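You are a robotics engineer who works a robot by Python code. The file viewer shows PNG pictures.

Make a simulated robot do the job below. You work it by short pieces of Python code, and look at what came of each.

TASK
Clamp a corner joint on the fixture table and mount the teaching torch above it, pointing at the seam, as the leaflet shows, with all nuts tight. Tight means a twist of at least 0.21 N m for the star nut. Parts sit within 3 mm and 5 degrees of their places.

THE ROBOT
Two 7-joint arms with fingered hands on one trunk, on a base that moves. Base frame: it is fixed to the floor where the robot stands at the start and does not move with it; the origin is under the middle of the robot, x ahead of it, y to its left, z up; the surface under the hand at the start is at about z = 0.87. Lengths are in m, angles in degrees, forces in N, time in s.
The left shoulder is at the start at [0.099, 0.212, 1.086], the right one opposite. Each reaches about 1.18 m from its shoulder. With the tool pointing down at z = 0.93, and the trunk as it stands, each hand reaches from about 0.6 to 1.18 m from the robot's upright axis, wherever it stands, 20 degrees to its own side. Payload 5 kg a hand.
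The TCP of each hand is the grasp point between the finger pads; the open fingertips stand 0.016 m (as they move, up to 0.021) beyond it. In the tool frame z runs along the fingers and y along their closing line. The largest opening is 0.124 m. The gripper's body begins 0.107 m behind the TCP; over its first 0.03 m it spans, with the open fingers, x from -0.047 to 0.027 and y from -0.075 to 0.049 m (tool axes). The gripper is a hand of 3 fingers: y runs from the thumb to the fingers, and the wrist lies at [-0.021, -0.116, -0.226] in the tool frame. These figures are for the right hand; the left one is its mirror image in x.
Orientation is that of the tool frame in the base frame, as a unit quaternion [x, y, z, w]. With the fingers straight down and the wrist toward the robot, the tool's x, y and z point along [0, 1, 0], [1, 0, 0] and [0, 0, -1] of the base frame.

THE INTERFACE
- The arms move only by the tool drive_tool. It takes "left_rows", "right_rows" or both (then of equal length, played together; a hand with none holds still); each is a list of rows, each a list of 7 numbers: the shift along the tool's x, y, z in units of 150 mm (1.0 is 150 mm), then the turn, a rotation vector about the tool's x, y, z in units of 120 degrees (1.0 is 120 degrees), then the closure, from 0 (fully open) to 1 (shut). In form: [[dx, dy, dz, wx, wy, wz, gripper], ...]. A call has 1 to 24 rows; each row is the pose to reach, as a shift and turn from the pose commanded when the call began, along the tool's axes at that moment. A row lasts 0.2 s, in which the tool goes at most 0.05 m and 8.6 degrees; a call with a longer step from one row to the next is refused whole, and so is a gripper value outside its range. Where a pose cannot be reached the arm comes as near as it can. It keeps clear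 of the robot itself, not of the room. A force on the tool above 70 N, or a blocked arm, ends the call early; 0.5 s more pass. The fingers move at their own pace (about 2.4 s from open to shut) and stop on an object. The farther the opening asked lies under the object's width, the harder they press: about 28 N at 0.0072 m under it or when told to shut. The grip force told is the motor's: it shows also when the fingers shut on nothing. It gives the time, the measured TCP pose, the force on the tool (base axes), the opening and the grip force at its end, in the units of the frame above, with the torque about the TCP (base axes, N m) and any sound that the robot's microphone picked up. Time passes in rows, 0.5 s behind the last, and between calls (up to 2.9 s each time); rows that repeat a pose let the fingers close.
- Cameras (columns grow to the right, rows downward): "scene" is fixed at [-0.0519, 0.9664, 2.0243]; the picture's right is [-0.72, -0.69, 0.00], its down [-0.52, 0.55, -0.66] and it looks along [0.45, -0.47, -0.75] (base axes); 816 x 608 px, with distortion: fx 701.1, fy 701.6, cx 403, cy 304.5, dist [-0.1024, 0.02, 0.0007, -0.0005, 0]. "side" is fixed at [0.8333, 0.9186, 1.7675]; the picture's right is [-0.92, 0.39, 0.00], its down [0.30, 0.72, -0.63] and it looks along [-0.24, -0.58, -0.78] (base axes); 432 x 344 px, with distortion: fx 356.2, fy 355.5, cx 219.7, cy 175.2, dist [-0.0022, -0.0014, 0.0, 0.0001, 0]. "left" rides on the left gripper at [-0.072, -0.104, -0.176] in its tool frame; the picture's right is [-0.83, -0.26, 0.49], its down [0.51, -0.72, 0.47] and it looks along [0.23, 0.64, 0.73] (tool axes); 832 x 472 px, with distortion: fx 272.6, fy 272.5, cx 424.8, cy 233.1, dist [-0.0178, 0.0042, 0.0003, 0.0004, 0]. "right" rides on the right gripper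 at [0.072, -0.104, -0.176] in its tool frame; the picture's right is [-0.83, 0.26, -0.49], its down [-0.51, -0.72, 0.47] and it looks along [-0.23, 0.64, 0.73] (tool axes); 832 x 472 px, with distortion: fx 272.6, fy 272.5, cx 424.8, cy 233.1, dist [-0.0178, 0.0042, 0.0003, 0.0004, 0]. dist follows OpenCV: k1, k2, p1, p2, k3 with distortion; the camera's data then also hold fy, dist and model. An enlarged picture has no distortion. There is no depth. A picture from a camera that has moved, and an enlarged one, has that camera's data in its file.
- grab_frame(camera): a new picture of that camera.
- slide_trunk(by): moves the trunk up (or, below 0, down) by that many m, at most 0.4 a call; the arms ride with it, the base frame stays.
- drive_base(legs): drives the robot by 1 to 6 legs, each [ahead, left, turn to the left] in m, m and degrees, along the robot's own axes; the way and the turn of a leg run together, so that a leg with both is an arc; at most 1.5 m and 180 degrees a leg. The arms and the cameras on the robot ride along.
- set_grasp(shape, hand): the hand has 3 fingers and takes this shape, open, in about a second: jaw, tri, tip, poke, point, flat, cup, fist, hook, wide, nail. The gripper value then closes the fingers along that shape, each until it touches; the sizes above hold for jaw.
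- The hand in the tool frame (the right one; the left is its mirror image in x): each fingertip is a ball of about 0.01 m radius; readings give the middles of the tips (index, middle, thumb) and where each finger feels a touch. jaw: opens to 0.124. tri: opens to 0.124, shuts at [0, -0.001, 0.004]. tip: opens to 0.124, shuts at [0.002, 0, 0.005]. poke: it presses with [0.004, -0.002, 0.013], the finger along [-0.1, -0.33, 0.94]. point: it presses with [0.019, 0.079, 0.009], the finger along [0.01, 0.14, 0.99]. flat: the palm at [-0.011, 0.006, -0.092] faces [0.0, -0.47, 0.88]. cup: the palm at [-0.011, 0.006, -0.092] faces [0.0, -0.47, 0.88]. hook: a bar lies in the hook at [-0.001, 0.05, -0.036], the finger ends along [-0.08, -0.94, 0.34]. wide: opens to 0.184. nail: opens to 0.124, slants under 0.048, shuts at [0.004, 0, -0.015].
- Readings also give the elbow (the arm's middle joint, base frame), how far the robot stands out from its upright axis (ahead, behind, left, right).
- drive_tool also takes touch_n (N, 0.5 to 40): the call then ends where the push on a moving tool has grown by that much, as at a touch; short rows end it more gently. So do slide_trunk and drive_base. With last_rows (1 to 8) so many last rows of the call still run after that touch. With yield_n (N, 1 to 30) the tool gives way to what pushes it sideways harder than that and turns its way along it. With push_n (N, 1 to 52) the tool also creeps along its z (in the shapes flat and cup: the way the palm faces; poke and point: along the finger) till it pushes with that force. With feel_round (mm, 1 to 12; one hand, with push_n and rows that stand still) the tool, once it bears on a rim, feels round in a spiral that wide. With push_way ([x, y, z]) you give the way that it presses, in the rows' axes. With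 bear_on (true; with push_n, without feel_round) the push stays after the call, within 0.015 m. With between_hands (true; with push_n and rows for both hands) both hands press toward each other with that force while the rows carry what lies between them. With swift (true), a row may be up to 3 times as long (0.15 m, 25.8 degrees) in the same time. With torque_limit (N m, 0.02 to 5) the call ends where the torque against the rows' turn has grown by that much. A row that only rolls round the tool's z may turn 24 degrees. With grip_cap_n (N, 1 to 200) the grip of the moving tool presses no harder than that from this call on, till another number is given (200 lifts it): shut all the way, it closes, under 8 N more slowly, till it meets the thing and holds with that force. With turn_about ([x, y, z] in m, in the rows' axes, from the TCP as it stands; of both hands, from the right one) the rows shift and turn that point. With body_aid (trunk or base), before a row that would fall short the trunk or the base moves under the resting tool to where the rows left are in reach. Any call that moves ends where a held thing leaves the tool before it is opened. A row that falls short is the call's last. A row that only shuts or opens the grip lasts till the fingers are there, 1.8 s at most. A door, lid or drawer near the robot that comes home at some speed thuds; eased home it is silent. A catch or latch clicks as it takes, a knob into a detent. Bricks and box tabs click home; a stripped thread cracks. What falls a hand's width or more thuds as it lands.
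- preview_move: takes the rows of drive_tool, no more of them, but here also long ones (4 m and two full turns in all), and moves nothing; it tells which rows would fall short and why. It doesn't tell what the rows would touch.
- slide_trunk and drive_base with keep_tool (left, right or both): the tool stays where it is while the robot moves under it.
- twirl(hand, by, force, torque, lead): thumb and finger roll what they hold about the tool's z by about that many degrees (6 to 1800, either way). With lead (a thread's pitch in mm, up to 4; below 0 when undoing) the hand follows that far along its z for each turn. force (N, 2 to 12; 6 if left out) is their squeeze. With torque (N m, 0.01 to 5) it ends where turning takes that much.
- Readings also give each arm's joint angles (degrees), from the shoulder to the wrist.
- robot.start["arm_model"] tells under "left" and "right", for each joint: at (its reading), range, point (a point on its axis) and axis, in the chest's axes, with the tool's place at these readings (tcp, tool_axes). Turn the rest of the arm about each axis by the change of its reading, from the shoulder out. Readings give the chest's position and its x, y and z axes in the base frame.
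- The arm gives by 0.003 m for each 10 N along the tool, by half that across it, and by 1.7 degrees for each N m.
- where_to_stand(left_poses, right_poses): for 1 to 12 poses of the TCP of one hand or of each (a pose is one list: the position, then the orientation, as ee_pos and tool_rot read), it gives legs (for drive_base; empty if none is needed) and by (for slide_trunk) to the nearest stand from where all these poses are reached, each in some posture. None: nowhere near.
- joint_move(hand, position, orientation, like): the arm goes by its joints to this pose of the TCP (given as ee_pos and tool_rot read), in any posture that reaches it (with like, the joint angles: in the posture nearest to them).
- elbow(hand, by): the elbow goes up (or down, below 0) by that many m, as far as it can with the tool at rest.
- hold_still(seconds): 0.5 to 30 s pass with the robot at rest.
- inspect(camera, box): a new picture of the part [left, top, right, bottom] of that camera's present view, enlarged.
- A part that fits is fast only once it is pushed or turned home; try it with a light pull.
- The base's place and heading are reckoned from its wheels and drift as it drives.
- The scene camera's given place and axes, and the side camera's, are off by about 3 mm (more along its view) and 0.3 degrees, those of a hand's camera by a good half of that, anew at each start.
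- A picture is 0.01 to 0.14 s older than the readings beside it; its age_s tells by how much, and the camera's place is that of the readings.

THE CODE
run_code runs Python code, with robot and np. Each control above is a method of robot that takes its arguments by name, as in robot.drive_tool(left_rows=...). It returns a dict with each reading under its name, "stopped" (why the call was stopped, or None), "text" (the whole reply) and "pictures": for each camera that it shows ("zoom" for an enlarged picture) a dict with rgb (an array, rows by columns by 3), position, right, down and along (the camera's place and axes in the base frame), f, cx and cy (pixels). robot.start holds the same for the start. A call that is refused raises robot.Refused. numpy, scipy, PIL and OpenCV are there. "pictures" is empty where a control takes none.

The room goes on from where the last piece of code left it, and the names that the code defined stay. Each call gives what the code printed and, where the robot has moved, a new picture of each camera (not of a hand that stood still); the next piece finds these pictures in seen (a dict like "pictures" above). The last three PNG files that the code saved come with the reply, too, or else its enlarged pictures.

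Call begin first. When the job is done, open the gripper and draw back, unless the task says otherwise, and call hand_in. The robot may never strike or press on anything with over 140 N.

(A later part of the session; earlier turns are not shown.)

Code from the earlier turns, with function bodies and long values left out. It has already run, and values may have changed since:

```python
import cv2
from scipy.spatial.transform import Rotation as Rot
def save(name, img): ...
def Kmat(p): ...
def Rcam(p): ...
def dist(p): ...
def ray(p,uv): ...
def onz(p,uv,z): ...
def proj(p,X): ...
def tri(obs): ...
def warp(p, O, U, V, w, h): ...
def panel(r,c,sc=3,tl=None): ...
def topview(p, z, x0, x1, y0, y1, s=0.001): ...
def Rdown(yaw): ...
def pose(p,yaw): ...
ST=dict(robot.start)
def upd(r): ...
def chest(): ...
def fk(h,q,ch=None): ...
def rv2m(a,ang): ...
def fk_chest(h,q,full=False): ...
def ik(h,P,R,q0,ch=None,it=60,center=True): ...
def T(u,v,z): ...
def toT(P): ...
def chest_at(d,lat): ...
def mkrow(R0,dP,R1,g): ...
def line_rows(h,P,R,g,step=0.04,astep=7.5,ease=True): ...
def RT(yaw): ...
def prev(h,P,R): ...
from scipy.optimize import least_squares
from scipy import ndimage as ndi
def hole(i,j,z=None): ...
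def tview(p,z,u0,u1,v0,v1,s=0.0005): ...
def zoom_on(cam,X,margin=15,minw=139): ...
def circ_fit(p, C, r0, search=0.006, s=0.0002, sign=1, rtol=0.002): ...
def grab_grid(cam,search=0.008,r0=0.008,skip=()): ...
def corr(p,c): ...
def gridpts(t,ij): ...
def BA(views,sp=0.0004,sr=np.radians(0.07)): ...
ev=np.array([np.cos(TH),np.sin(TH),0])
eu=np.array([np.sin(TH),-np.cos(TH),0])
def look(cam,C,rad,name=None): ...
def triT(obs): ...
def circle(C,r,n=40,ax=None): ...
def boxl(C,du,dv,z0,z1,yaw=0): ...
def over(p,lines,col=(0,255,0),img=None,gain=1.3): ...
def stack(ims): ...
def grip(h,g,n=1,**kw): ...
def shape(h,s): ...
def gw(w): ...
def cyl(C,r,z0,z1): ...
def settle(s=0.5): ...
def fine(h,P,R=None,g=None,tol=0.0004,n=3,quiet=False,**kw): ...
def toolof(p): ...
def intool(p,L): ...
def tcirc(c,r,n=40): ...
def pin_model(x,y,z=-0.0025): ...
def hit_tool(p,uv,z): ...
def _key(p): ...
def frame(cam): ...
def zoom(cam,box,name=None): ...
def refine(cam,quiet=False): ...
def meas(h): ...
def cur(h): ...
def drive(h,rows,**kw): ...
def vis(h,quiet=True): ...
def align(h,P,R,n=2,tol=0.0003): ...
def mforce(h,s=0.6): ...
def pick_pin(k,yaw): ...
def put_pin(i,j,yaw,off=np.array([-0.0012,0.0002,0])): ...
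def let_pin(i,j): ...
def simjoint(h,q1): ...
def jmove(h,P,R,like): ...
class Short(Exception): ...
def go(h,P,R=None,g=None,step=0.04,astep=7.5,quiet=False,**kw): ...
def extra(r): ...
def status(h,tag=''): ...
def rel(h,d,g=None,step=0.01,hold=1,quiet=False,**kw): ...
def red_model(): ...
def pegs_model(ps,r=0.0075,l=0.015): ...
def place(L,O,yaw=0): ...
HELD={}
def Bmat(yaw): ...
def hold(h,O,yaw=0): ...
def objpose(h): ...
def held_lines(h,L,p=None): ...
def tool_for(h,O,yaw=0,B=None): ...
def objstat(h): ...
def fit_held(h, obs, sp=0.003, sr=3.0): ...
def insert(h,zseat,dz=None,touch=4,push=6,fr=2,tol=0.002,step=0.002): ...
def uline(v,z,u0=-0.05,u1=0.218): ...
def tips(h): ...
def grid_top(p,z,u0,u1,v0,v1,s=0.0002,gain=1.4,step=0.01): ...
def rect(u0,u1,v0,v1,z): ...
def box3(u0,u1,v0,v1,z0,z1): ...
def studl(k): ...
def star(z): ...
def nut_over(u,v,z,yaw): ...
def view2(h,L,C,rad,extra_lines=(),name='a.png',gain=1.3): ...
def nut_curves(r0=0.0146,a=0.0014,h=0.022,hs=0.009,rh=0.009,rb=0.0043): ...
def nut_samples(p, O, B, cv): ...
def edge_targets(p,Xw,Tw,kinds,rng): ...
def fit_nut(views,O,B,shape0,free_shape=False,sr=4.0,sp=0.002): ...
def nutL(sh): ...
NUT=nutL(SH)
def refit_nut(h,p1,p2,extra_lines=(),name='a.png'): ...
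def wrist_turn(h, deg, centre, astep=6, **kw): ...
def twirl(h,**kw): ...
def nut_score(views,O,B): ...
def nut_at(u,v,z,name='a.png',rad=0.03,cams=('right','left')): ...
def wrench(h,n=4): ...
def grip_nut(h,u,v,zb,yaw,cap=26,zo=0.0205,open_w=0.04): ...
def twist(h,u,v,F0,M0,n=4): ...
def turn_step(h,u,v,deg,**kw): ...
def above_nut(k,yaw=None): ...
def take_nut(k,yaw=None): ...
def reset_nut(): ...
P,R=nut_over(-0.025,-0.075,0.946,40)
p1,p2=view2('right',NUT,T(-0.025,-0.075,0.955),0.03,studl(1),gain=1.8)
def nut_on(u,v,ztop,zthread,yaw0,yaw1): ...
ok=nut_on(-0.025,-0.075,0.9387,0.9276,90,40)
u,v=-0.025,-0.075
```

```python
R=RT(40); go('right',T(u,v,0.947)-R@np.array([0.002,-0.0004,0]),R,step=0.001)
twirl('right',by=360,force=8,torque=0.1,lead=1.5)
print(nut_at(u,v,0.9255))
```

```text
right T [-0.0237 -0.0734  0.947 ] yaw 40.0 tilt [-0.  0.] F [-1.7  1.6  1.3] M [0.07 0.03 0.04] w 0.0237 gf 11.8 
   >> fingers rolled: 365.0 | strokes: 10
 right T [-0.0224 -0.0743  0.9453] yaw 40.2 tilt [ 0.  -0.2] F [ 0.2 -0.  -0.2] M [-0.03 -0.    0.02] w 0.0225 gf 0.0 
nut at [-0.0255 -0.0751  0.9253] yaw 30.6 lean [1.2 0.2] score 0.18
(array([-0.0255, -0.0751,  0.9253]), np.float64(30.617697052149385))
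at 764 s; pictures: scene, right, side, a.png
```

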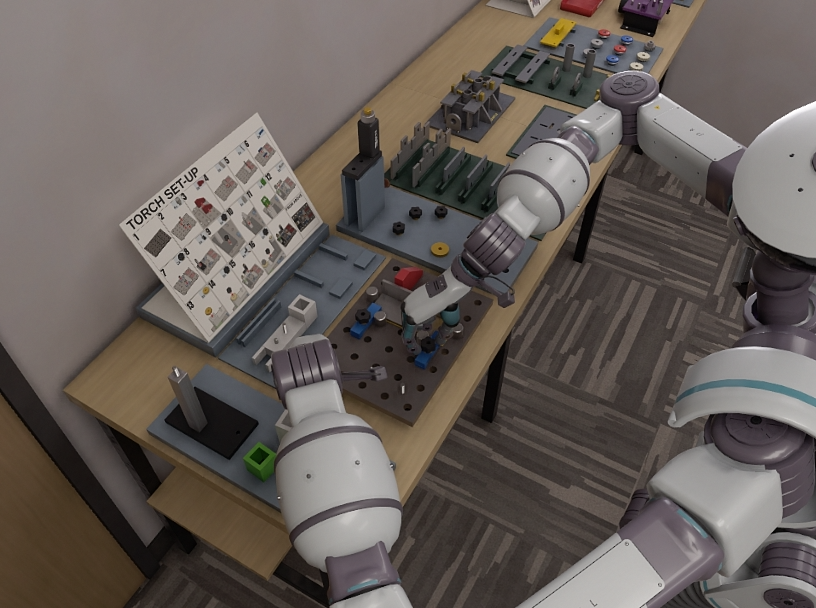

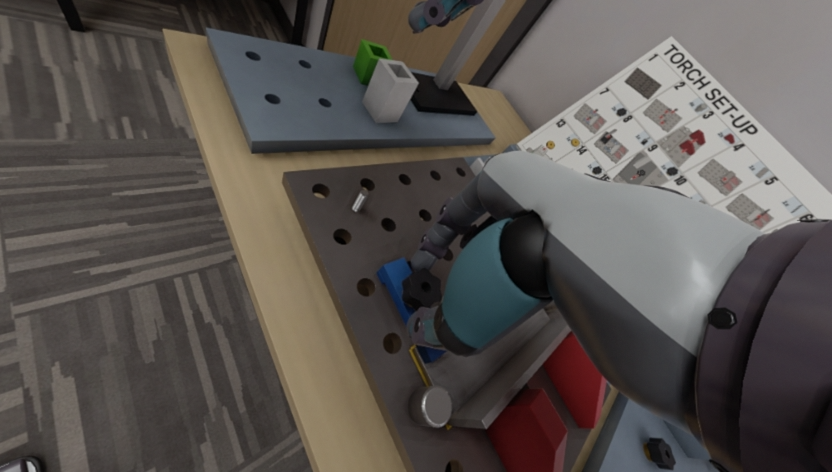

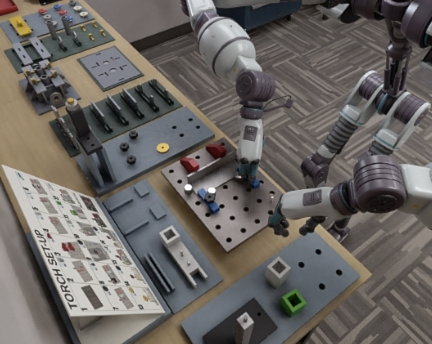

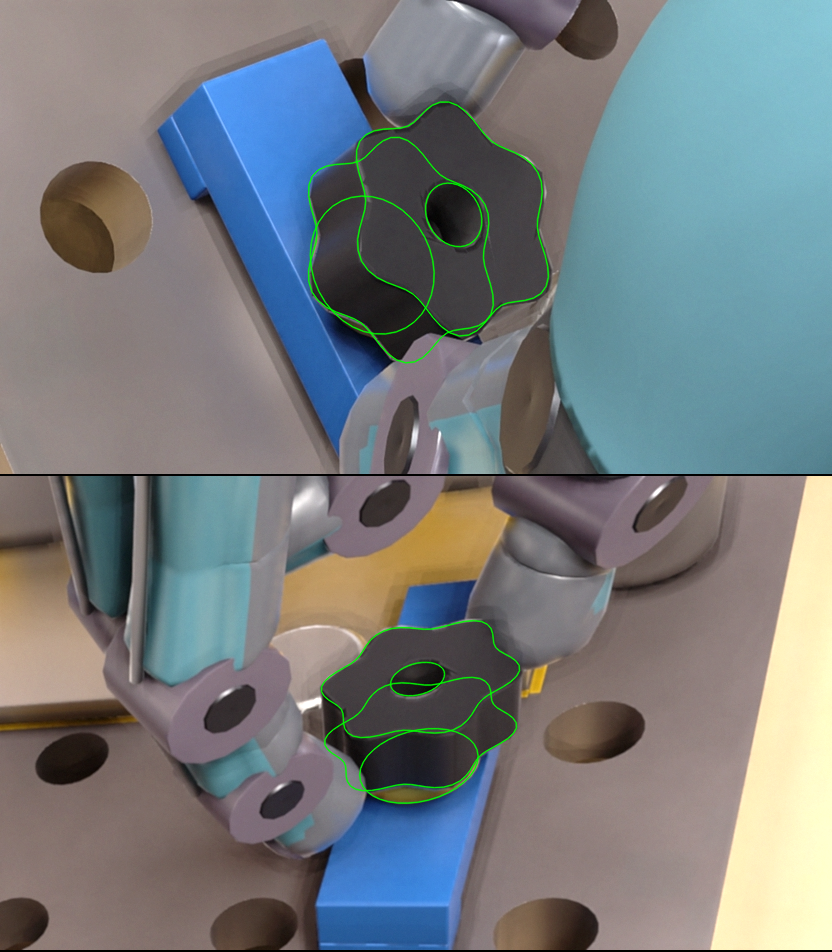

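```python
twirl('right',by=420,force=8,torque=0.1,lead=2)
print(nut_at(u,v,0.9235))
```

```text
>> left_mean force: [-0.02, 0.02, 0.12] | right_mean force: [0.0, -0.09, 0.03] | fingers rolled: 393.0 | strokes: 10 | stopped: the twist at the wrist rose to the torque asked for
 right T [-0.0218 -0.0731  0.9428] yaw 40.2 tilt [ 0.  -0.2] F [ 0.2  0.  -0.6] M [-0.01 -0.02 -0.03] w 0.0389 gf 0.0 STOP: the twist at the wrist rose to the torque asked for
nut at [-0.0255 -0.075   0.9236] yaw 4.4 lean [ 1.2 -0. ] score 0.19
(array([-0.0255, -0.075 ,  0.9236]), np.float64(4.356645761300432))
at 787 s; pictures: scene, right, side, a.png
```

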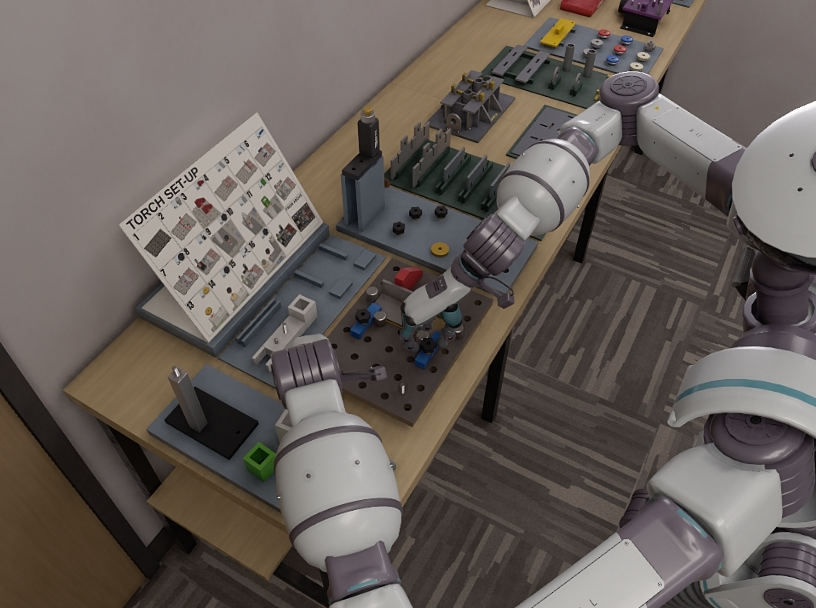

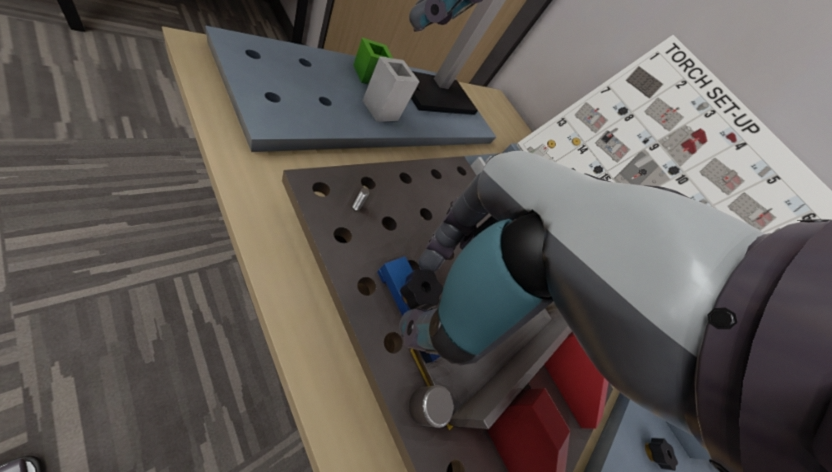

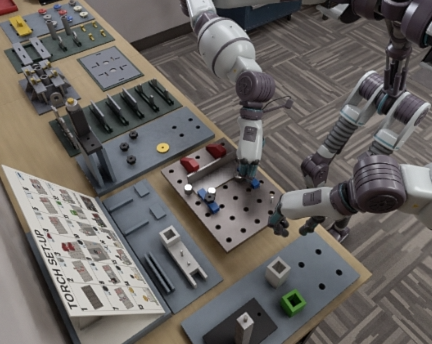

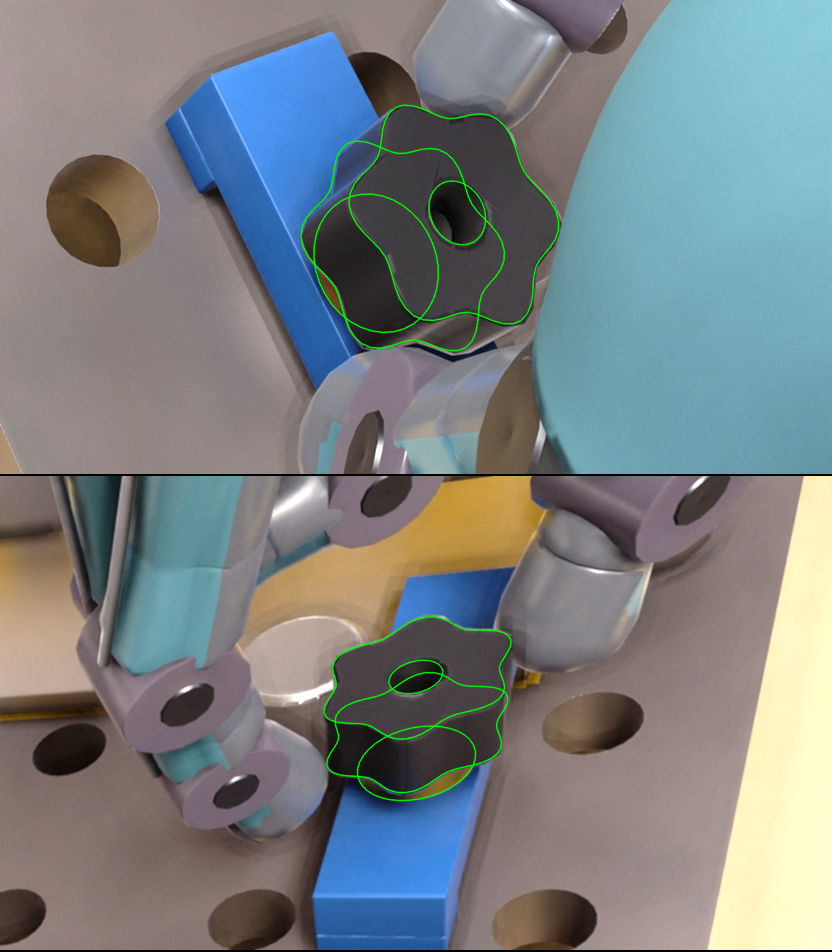

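```python
rel('right',(0,0,0.06),step=0.01,g=gw(0.042),quiet=True)
shape('right','tri')
F0,M0=grip_nut('right',u,v,0.9236,36)
tot=0
for k in range(14):
    turn_step('right',u,v,2);tot+=2
    t,F=twist('right',u,v,F0,M0);print(tot,'twist %.3f'%t,np.round(F,1))
    if t>0.30:break
print(nut_at(u,v,0.9235))
```

```text
aligned right T [-0.0237 -0.0768  0.9736] yaw 36.0 tilt [-0. -0.] F [-0.2  0.3 -0.8] M [0.01 0.02 0.  ] w 0.0409 gf 0.1 
[[0.0123, 0.0192, 0.0055], [-0.0131, 0.0215, 0.0042], [0.0, -0.021, 0.003]] [[0.0077, 0.0129, 0.0049], [-0.0093, 0.0157, 0.0043], [-0.0004, -0.0139, 0.0024]]
gripped F [-0.0474  0.5059  0.3967] M [-0.0033  0.0077 -0.0767]
 right T [-0.0237 -0.0766  0.9441] yaw 36.0 tilt [-0.  -0.1] F [-0.6  0.9  0.3] M [-0.01  0.02 -0.1 ] w 0.0210 gf 25.6 
2 twist 0.061 [-0.9 -0.2  0.3]
4 twist 0.115 [-1.1 -0.2  0.2]
6 twist 0.213 [-2.6 -0.5  0.2]
8 twist 0.242 [-2.2  1.1  0.2]
10 twist 0.339 [-2.9 -1.4  0.3]
nut at [-0.0258 -0.0748  0.9236] yaw 3.2 lean [ 1.9 -0.4] score 0.12
(array([-0.0258, -0.0748,  0.9236]), np.float64(3.1968360376968334))
at 815 s; pictures: scene, right, side, a.png
```

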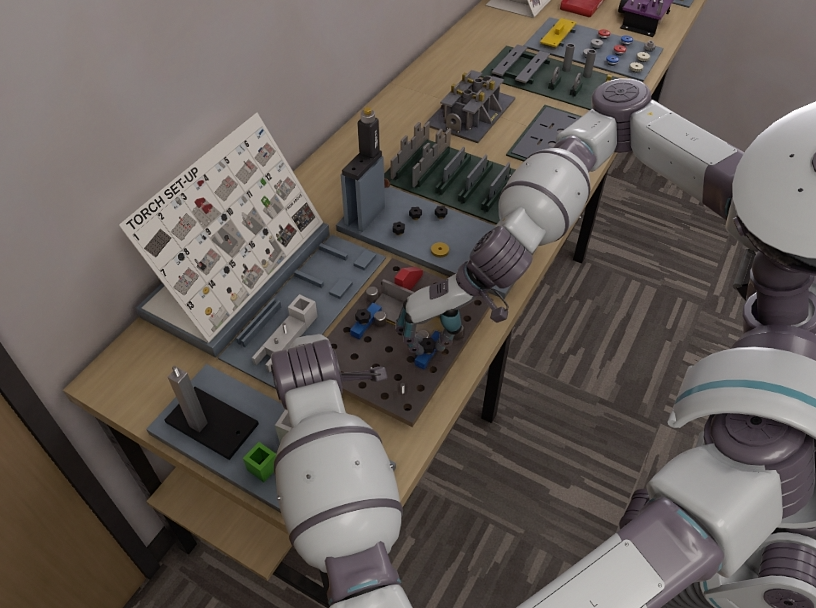

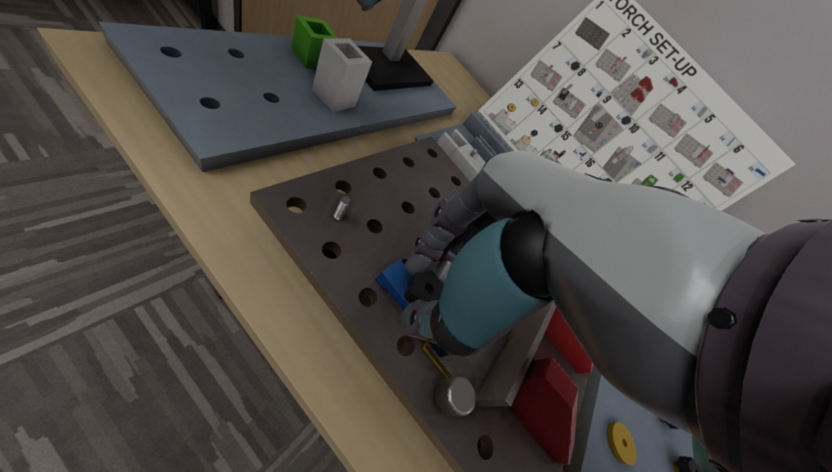

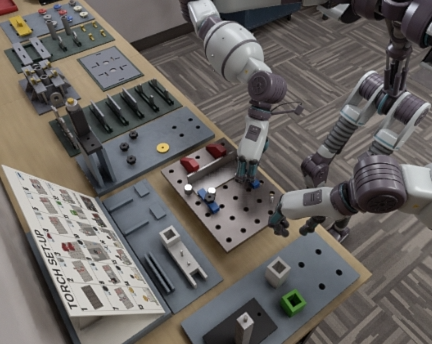

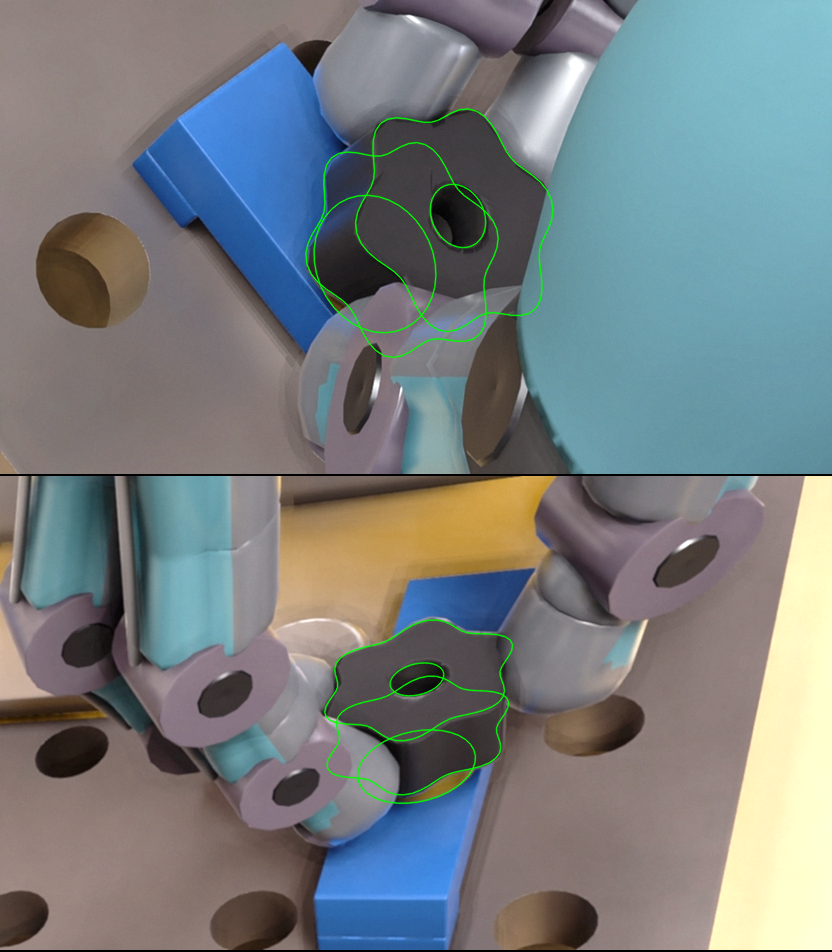

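```python
t,F=twist('right',u,v,F0,M0,8);print('twist %.3f'%t,F)
turn_step('right',u,v,-6)
t,F=twist('right',u,v,F0,M0,3);print('twist %.3f'%t,F)
grip('right',gw(0.042),3);status('right')
rel('right',(0,0,0.03),step=0.005,quiet=True)
print(nut_at(u,v,0.9235))
rel('right',(0,0,0.08),step=0.02)
```

```text
twist 0.344 [-3.0372 -0.9956  0.2983]
twist 0.081 [-2.4082  2.2973  0.5   ]
 right T [-0.0249 -0.0763  0.9438] yaw 32.4 tilt [-0.1  0.3] F [0.  0.1 1.2] M [0.   0.01 0.  ] w 0.0425 gf 0.0 
nut at [-0.0254 -0.0749  0.9235] yaw 4.2 lean [ 1.1 -0.2] score 0.19
(array([-0.0254, -0.0749,  0.9235]), np.float64(4.204881581678025))
 right T [-0.0238 -0.0765  1.0535] yaw 31.8 tilt [0.1 0.1] F [-0.2  0.5  0.1] M [ 0.    0.01 -0.01] w 0.0425 gf 0.1
at 826 s; pictures: scene, right, side, a.png
```

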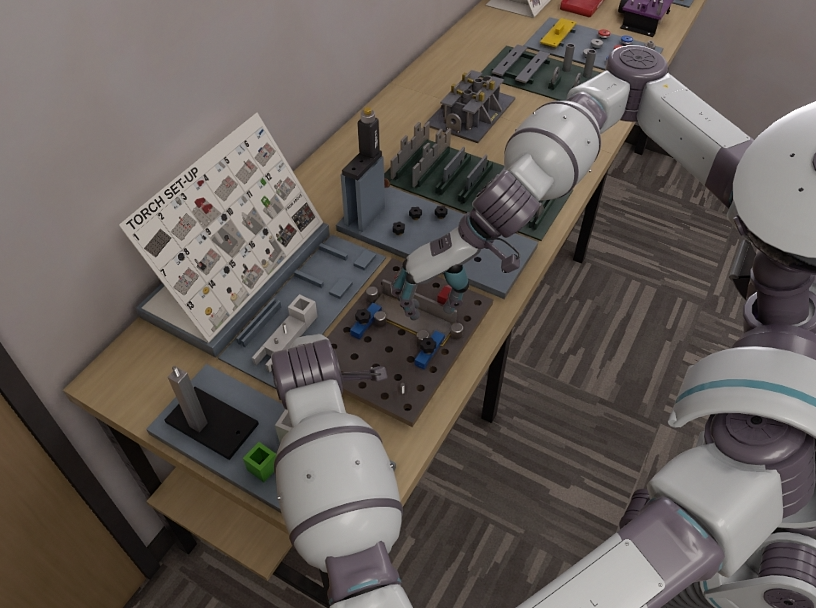

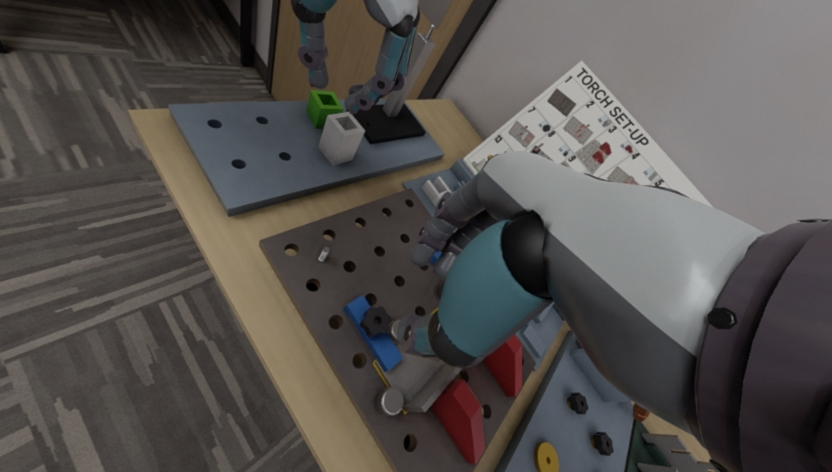

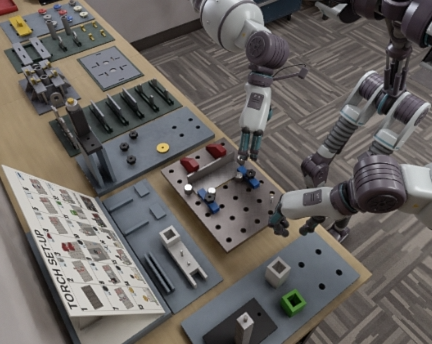

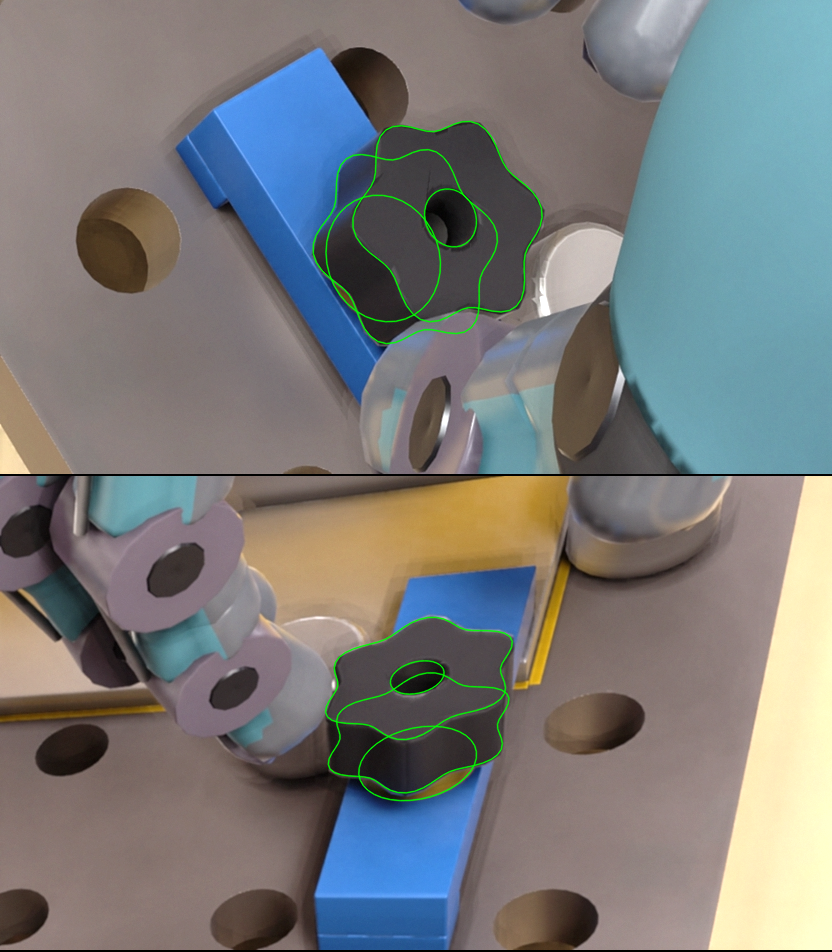

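```python
go('right',T(-0.10,0.03,1.08),30)
go('left',T(-0.36,-0.10,1.10),-45)
vis('right');p1=look('right',T(-0.36,0.17,0.96),0.13)
p2=look('scene',T(-0.36,0.15,0.94),0.13)
p3=look('side',T(-0.36,0.15,0.94),0.13)
save('a.png',over(p1,[],gain=1.6));save('b.png',over(p2,[],gain=1.6));save('c.png',over(p3,[],gain=1.4))
```

```text
right T [-0.1002  0.0297  1.0798] yaw 30.1 tilt [ 0. -0.] F [ 0.1  0.5 -0.2] M [-0.02  0.01  0.01] w 0.0424 gf 0.0 
 left T [-0.3603 -0.0991  1.1002] yaw -45.0 tilt [-0.  0.] F [-0.4 -0.8  0.4] M [ 0.01 -0.    0.02] w 0.0235 gf 0.1
at 829 s; pictures: scene, right, left, side, a.png, b.png, c.png
```

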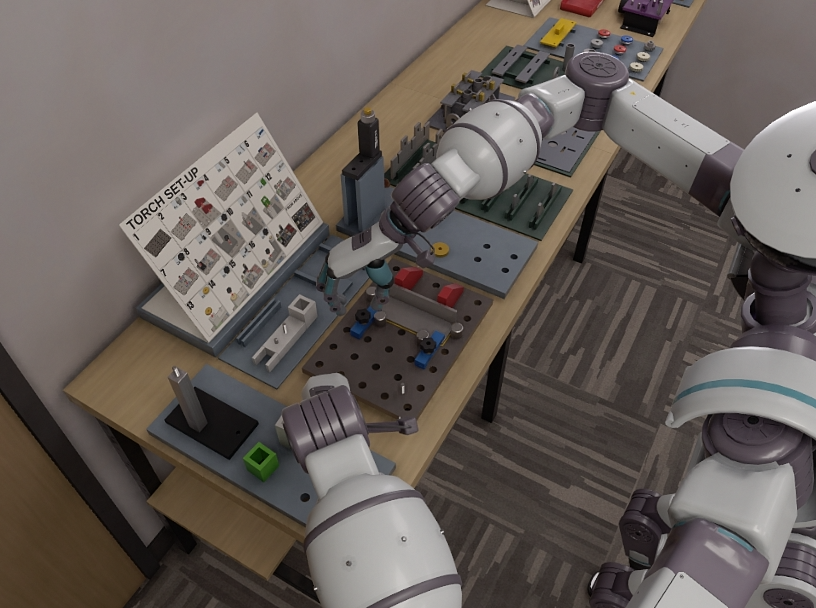

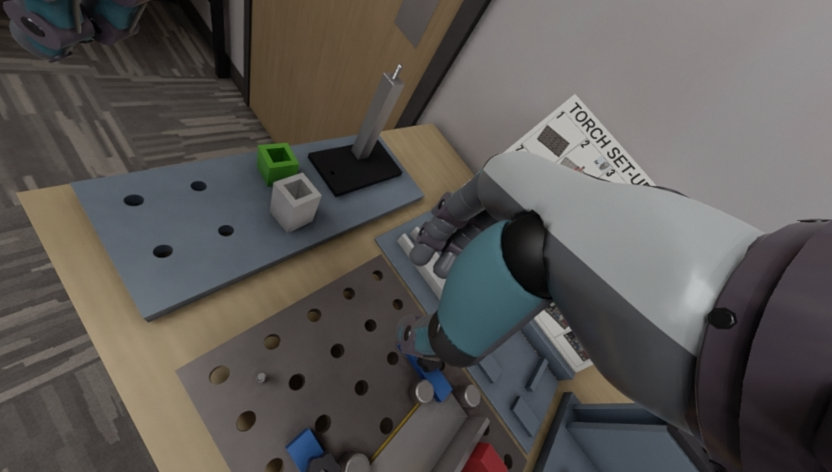

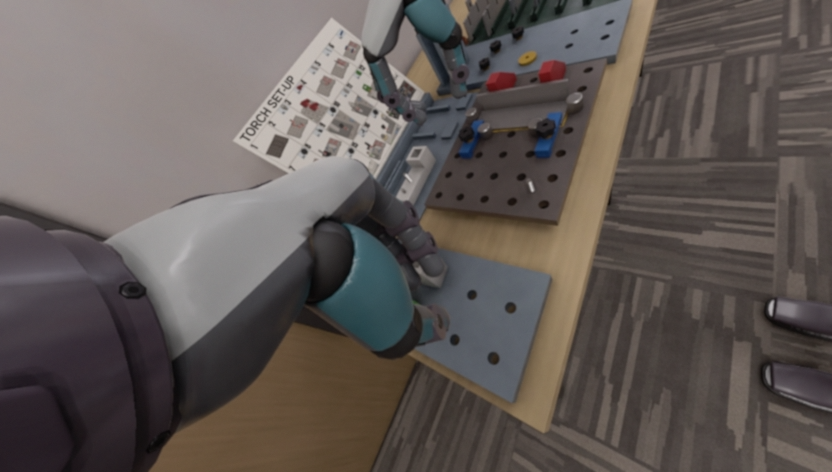

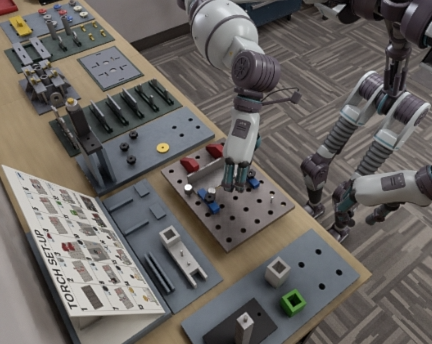

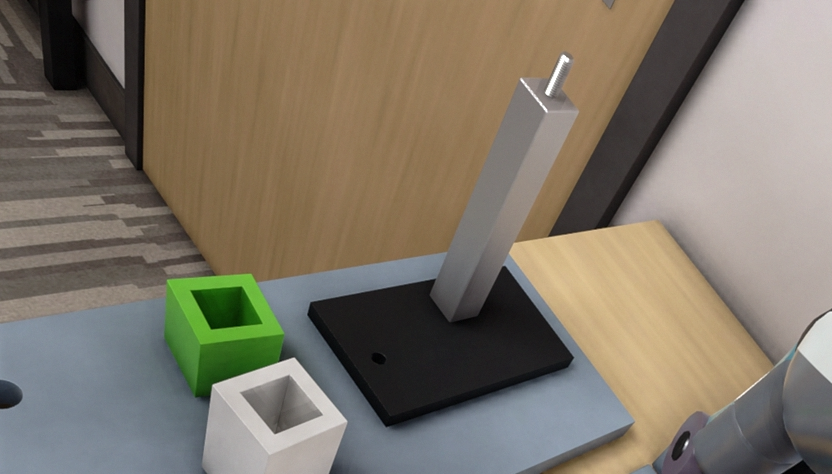

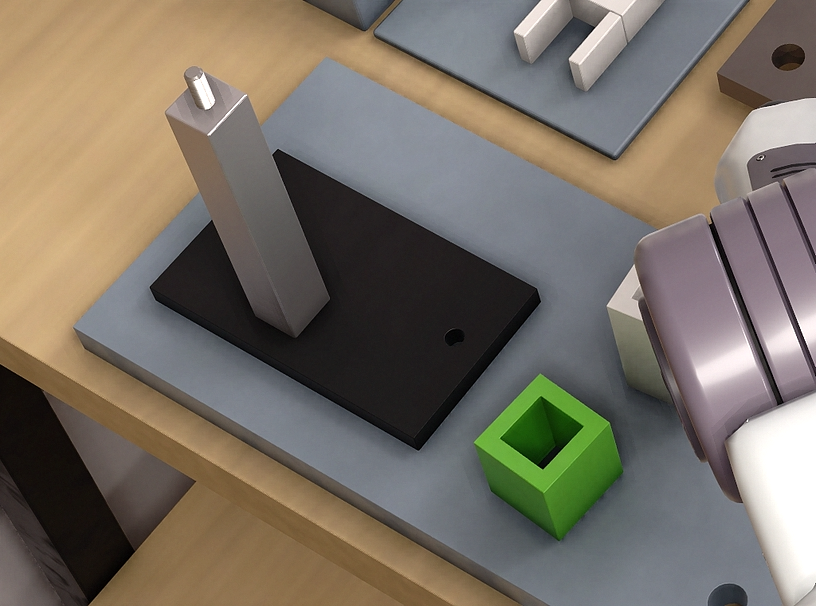

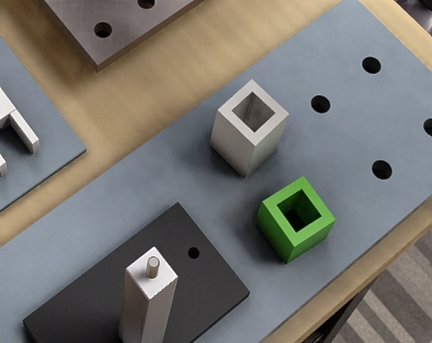

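```python
pts={'NL':((310,303),(419,437)),'NR':((389,414),(540,288)),'FR':((573,357),(278,150)),'FL':((505,267),(150,287)),'hole':((379,358),(454,336)),
'ptNL':((521,78),(211,136)),'ptNR':((548,111),(247,96)),'stud':((566,57),(194,72)),'pbNL':((430,292),(296,338)),'pbNR':((450,322),(329,298)),
'gNL':((167,279),(546,491)),'gNR':((199,344),(610,421)),'gFR':((283,333),(541,374)),'gFL':((251,274),(474,443)),'NRbot':((390,425),(540,299))}
for k,(a,b) in pts.items():print(k,triT([(p1,a),(p2,b)]))
for k,(a,c) in {'sNL':((212,384),(288,114)),'sNR':((275,455),(252,79)),'sFR':((347,423),(217,111)),'sFL':((295,358),(252,147))}.items():print(k,triT([(p1,a),(p3,c)]))
ps=frame('scene')
a=zoom('scene',[150,215,290,320]);b=zoom('scene',[215,165,335,255])
save('a.png',over(a,[],gain=1.2));save('b.png',over(b,[],gain=1.2))
```

```text
NL (array([-0.393 ,  0.1369,  0.8814]), array([0.5, 0.5]))
NR (array([-0.305 ,  0.1362,  0.8837]), array([0.3, 0.3]))
FR (array([-0.3054,  0.2954,  0.8808]), array([0.1, 0.1]))
FL (array([-0.394 ,  0.2965,  0.8795]), array([0.2, 0.2]))
hole (array([-0.3445,  0.1554,  0.8815]), array([0.2, 0.2]))
ptNL (array([-0.381 ,  0.2174,  1.045 ]), array([0.4, 0.4]))
ptNR (array([-0.3578,  0.2184,  1.0448]), array([0.5, 0.5]))
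stud (array([-0.3695,  0.2295,  1.0667]), array([0.6, 0.6]))
pbNL (array([-0.3821,  0.2174,  0.8838]), array([0.6, 0.6]))
pbNR (array([-0.3575,  0.2188,  0.8816]), array([0.1, 0.1]))
gNL (array([-0.3974,  0.0554,  0.9151]), array([0.3, 0.3]))
gNR (array([-0.3565,  0.0512,  0.9148]), array([0.4, 0.4]))
gFR (array([-0.3528,  0.0924,  0.9145]), array([0., 0.]))
gFL (array([-0.3941,  0.0973,  0.9135]), array([0.1, 0.1]))
NRbot (array([-0.3044,  0.1397,  0.8709]), array([0.8, 0.8]))
sNL (array([-0.3169,  0.035 ,  0.9388]), array([0.1, 0.1]))
sNR (array([-0.2749,  0.0394,  0.9395]), array([1.7, 1.7]))
sFR (array([-0.2795,  0.0803,  0.9373]), array([0.4, 0.4]))
sFL (array([-0.3205,  0.0774,  0.9378]), array([0.5, 0.5]))
at 829 s; pictures: a.png, b.png
```

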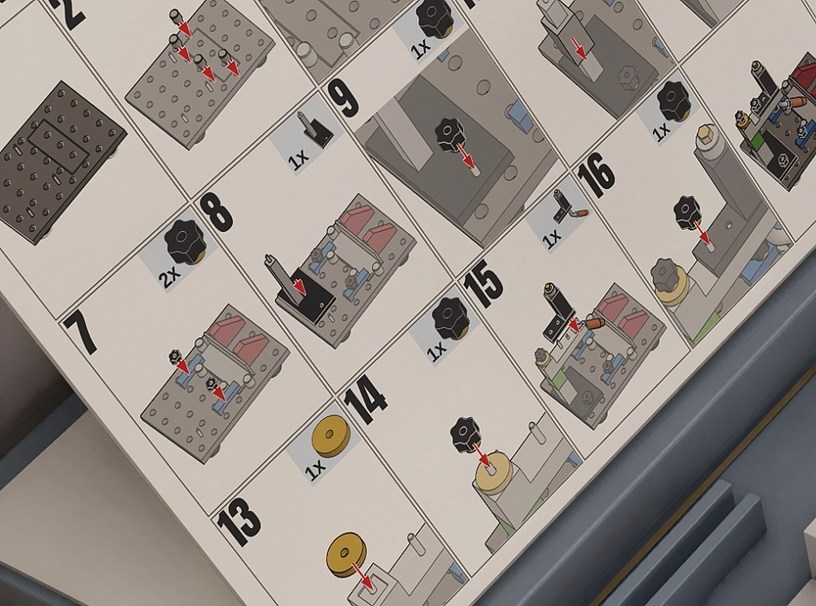

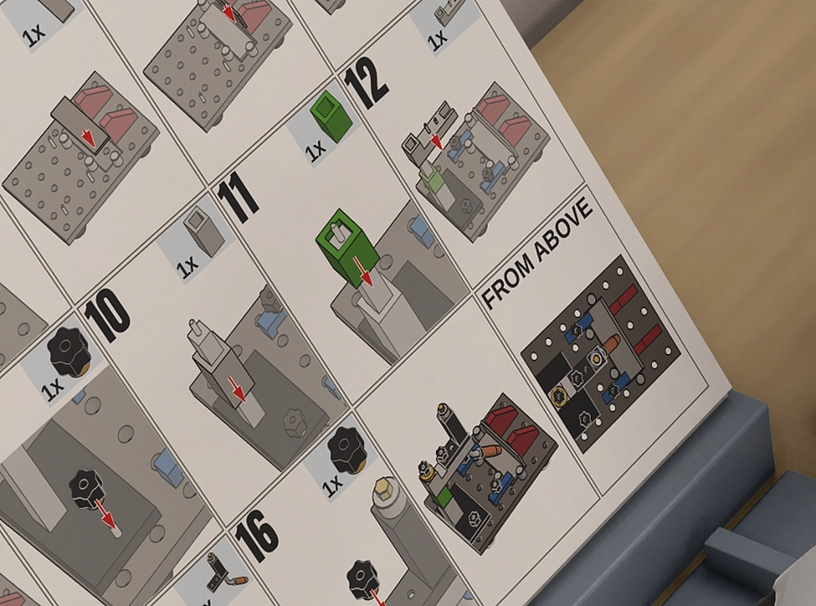

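```python
def box_edges(b):
    u0,u1,v0,v1,z0,z1=b;E=[]
    for z in(z0,z1):
        c=[(u0,v0,z),(u1,v0,z),(u1,v1,z),(u0,v1,z)];E+=[np.array([c[i],c[(i+1)%4]]) for i in range(4)]
    E+=[np.array([(a,b_,z0),(a,b_,z1)]) for a in(u0,u1) for b_ in(v0,v1)]
    return E
def mlines(M):
    return [e for b in M['boxes'] for e in box_edges(b)]+list(M.get('curves',[]))
def msamples(M,ns):
    X=[];Tn=[]
    for L,n in zip(mlines(M),ns):
        if len(L)==2:
            t=(np.arange(n)+1)/(n+1);X.append(L[0]+np.outer(t,L[1]-L[0]));Tn.append(np.tile((L[1]-L[0])/np.linalg.norm(L[1]-L[0]),(n,1)))
        else:
            d=L[1:]-L[:-1];X.append((L[1:]+L[:-1])[::2]/2);Tn.append((d/np.linalg.norm(d,axis=1,keepdims=True))[::2])
    return np.vstack(X),np.vstack(Tn)
def mvisible(M,X,c):
    ok=np.ones(len(X),bool);d=c-X
    for b in list(M['boxes'])+list(M.get('occ',[])):
        lo=np.array(b[0::2])+0.0002;hi=np.array(b[1::2])-0.0002
        with np.errstate(divide='ignore',invalid='ignore'):
            t0=(lo-X)/d;t1=(hi-X)/d
        tn=np.minimum(t0,t1).max(1);tf=np.maximum(t0,t1).min(1)
        ok&=~((tf>np.maximum(tn,0)))
    return ok
def fit_model(views,mf,par,O,B,free=(),sp=0.003,sr=3.0,stilt=None,ranges=(0.003,0.002,0.0012,0.0008),thr=0.025,ds=0.003,name='a.png',gain=1.5,extra_lines=(),quiet=False):
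    free=list(free);x=np.zeros(6+len(free));M0=mf(**par)
    ns=[int(np.clip(np.linalg.norm(L[1]-L[0])/ds,2,25)) if len(L)==2 else 0 for L in mlines(M0)]
    def un(x):
        q=dict(par)
        for i,k in enumerate(free):q[k]=par[k]+x[6+i]
        return O+x[:3],Rot.from_rotvec(x[3:6]).as_matrix()@B,q
    gs=[cv2.GaussianBlur(np.sqrt(p['rgb'].astype(np.float32)),(0,0),1.0) for p in views]
    SR=np.radians([stilt or sr,stilt or sr,sr])
    for rm in ranges:
        O1,B1,q=un(x);M=mf(**q);X,Tn=msamples(M,ns);D=[]
        for p,g in zip(views,gs):
            ok=mvisible(M,X,B1.T@(np.array(p['position'])-O1));Xw=O1+X@B1.T
            uv=proj(p,Xw);Hh,Ww=g.shape[:2];ok&=(uv[:,0]>4)&(uv[:,0]<Ww-4)&(uv[:,1]>4)&(uv[:,1]<Hh-4)
            idx=np.where(ok)[0];uv=uv[idx]
            t=proj(p,Xw[idx]+Tn[idx]@B1.T*1e-4)-uv;t/=np.linalg.norm(t,axis=1,keepdims=True);n=np.c_[-t[:,1],t[:,0]]
            mpp=np.linalg.norm(O1-p['position'])/p['f'];rg=max(rm/mpp,2.0);s=np.arange(-rg,rg+0.1,0.25)
            pr=0
            for off in(-2,0,2):
                Q=uv[:,None]+n[:,None]*s[None,:,None]+t[:,None]*off
                pr=pr+np.stack([ndi.map_coordinates(g[...,ch],[Q[...,1],Q[...,0]],order=1,mode='nearest') for ch in range(3)],-1)/3
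            sc=np.linalg.norm(np.gradient(pr,axis=1),axis=-1)*4/1.7
            j=(sc*np.exp(-(s/rg)**2*0.8)).argmax(1);good=(sc[np.arange(len(j)),j]>thr*2)&(j>0)&(j<len(s)-1)
            D.append((p,idx[good],(uv+n*s[j][:,None])[good],n[good],mpp))
        def res(x):
            O1,B1,q=un(x);X,_=msamples(mf(**q),ns);Xw=O1+X@B1.T
            out=[((proj(p,Xw[i])-qq)*n).sum(1)*mpp/0.00025 for p,i,qq,n,mpp in D]
            return np.r_[np.concatenate(out),x[:3]/sp,x[3:6]/SR,x[6:]/0.002]
        so=least_squares(res,x,loss='cauchy',x_scale=0.001);x=so.x
    O1,B1,q=un(x);Bt=Bmat(0).T@B1
    if not quiet:print('fit',np.round(toT(O1),4),'yaw %.2f'%np.degrees(np.arctan2(Bt[1,0],Bt[0,0])),'lean',np.round(np.degrees(Bt[:2,2]),2),'n',[len(d[1]) for d in D],'med mm %.2f'%(np.median(np.abs(so.fun[:-len(x)]))*0.25),{k:round(q[k],4) for k in free})
    if name:
        M=mf(**q);X,_=msamples(M,ns);ims=[]
        for p in views:
            im=over(p,extra_lines,(0,200,255),gain=gain);ok=mvisible(M,X,B1.T@(np.array(p['position'])-O1))
            for a in proj(p,O1+X[ok]@B1.T):cv2.circle(im,tuple(int(round(k*16)) for k in a),18,(255,0,255) if M.get('mag') else (0,255,0),-1,cv2.LINE_AA,4)
            ims.append(im)
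        save(name,stack(ims))
    return O1,B1,q
def m_col(u0,u1,v0,v1,t,w,h,hu,hv,hr,hs):
    return dict(boxes=[(u0,u1,v0,v1,0,t),(-w,w,-w,w,t,h)],curves=[tcirc((hu,hv,t),hr),tcirc((0,0,hs),0.004)])
COL=dict(u0=-0.0245,u1=0.0645,v0=-0.0935,v1=0.066,t=0.012,w=0.012,h=0.176,hu=0.025,hv=-0.075,hr=0.0045,hs=0.198)
def m_slv(w,h,wi):
    return dict(boxes=[(-w,w,-w,w,0,h)],curves=box_edges((-wi,wi,-wi,wi,0,h))[4:8],mag=1)
go('left',T(-0.44,0.08,1.12),-5,g=gw(0.06))
vis('left');vis('right')
C=T(-0.35,0.215,0.96)
p1=look('right',C,0.125);p2=look('scene',C,0.11);p3=look('left',C,0.125)
Oc,Bc,COL=fit_model([p1,p2,p3],m_col,COL,T(-0.3695,0.230,0.8692),Bmat(0),free=['u0','u1','v0','v1','t','w','h','hu','hv','hr','hs'],gain=1.8)
```

```text
left T [-0.4398  0.0795  1.1195] yaw -5.1 tilt [-0.1 -0.1] F [0.6 1.1 0.2] M [ 0.01 -0.    0.01] w 0.0579 gf 0.0 
fit [-0.3699  0.231   0.8694] yaw -0.07 lean [-0.07 -0.38] n [315, 165, 260] med mm 0.16 {'u0': np.float64(-0.0246), 'u1': np.float64(0.065), 'v0': np.float64(-0.0925), 'v1': np.float64(0.0645), 't': np.float64(0.0114), 'w': np.float64(0.0123), 'h': np.float64(0.1751), 'hu': np.float64(0.0251), 'hv': np.float64(-0.0756), 'hr': np.float64(0.0041), 'hs': np.float64(0.1969)}
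at 831 s; pictures: scene, left, side, a.png
```

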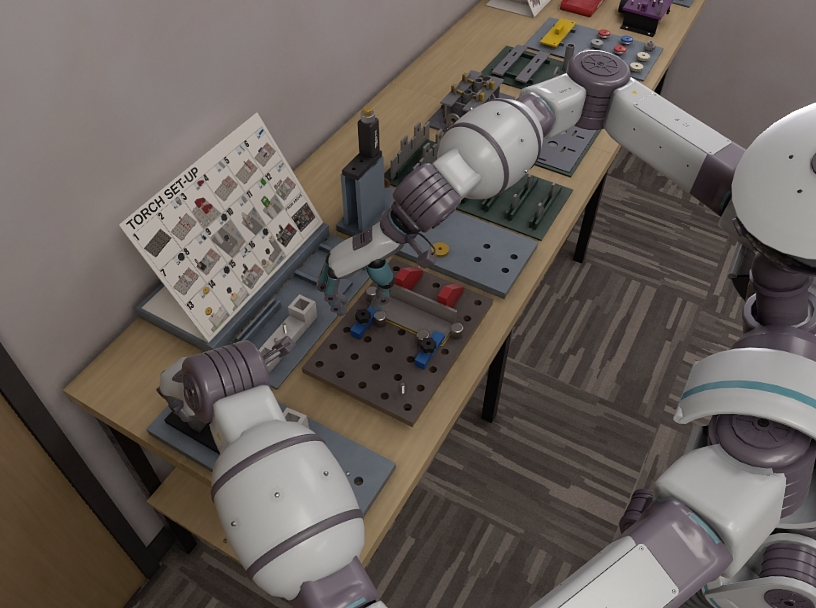

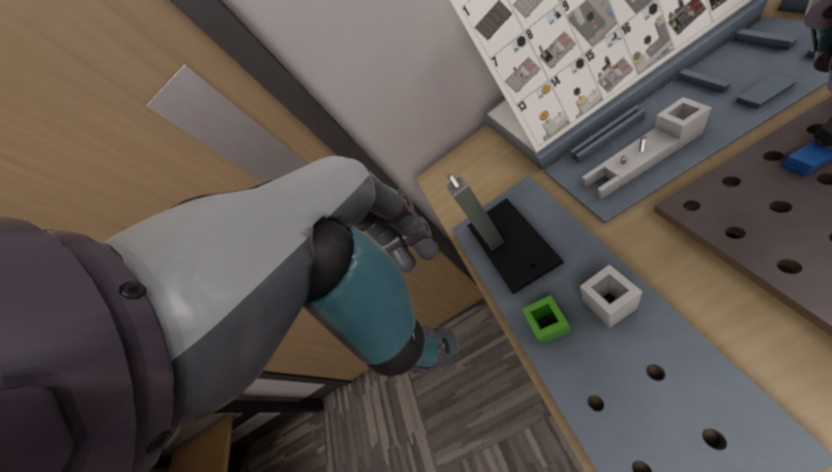

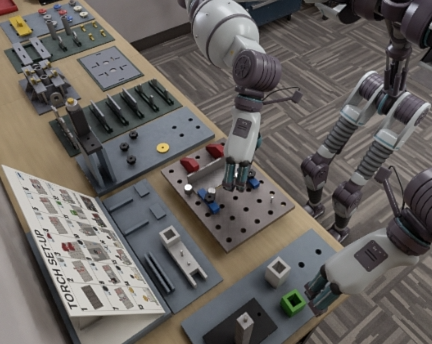

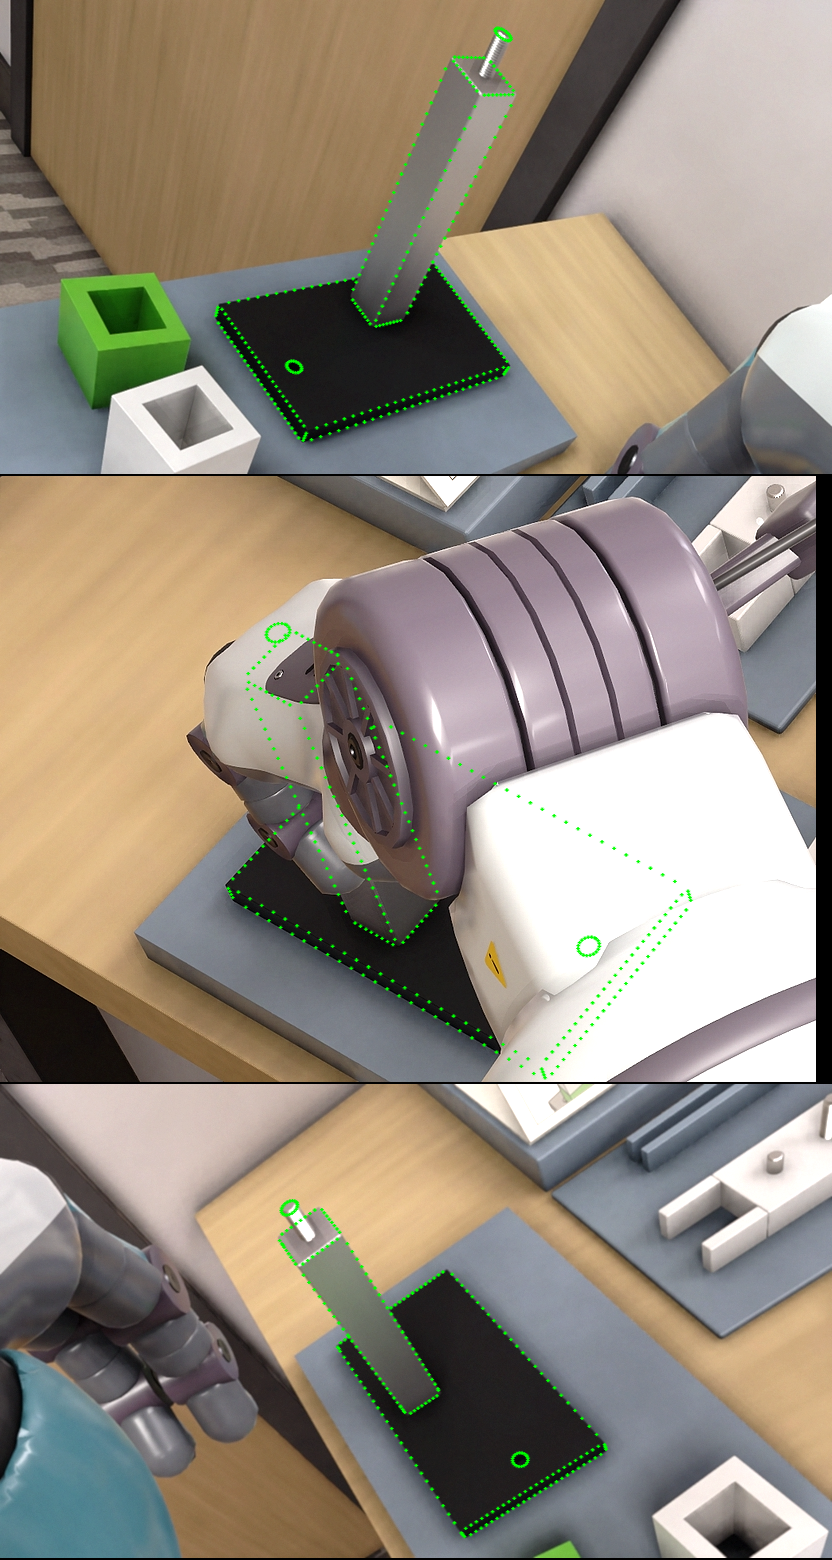

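```python
Oc,Bc,COL=fit_model([p1,p3],m_col,COL,Oc,Bmat(0),free=['u0','u1','v0','v1','t','w','h','hu','hv','hr','hs'],stilt=0.1,name=None)
C=T(-0.335,0.065,0.905)
q1=look('right',C,0.065);q3=look('left',C,0.065)
Og,Bg,GRN=fit_model([q1,q3],m_slv,dict(w=0.0207,h=0.045,wi=0.0128),T(-0.3752,0.0741,0.8692),Bmat(-5.5),free=['w','h','wi'],stilt=0.1,name='b.png',gain=1.2)
Os,Bs,GRY=fit_model([q1,q3],m_slv,dict(w=0.0207,h=0.069,wi=0.0128),T(-0.298,0.058,0.8692),Bmat(5),free=['w','h','wi'],stilt=0.1,name='c.png',gain=1.2)
```

```text
fit [-0.37    0.231   0.8695] yaw -0.06 lean [-0.06 -0.33] n [311, 258] med mm 0.16 {'u0': np.float64(-0.0245), 'u1': np.float64(0.0651), 'v0': np.float64(-0.0926), 'v1': np.float64(0.0645), 't': np.float64(0.0112), 'w': np.float64(0.0123), 'h': np.float64(0.1748), 'hu': np.float64(0.0252), 'hv': np.float64(-0.0757), 'hr': np.float64(0.0042), 'hs': np.float64(0.1963)}
fit [-0.3755  0.0748  0.8692] yaw -5.86 lean [-0.1  -0.22] n [148, 129] med mm 0.07 {'w': np.float64(0.0209), 'h': np.float64(0.0445), 'wi': np.float64(0.0128)}
fit [-0.2977  0.0576  0.8694] yaw 5.26 lean [-0.22 -0.08] n [160, 179] med mm 0.02 {'w': np.float64(0.0209), 'h': np.float64(0.0696), 'wi': np.float64(0.0128)}
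at 831 s; pictures: b.png, c.png
```

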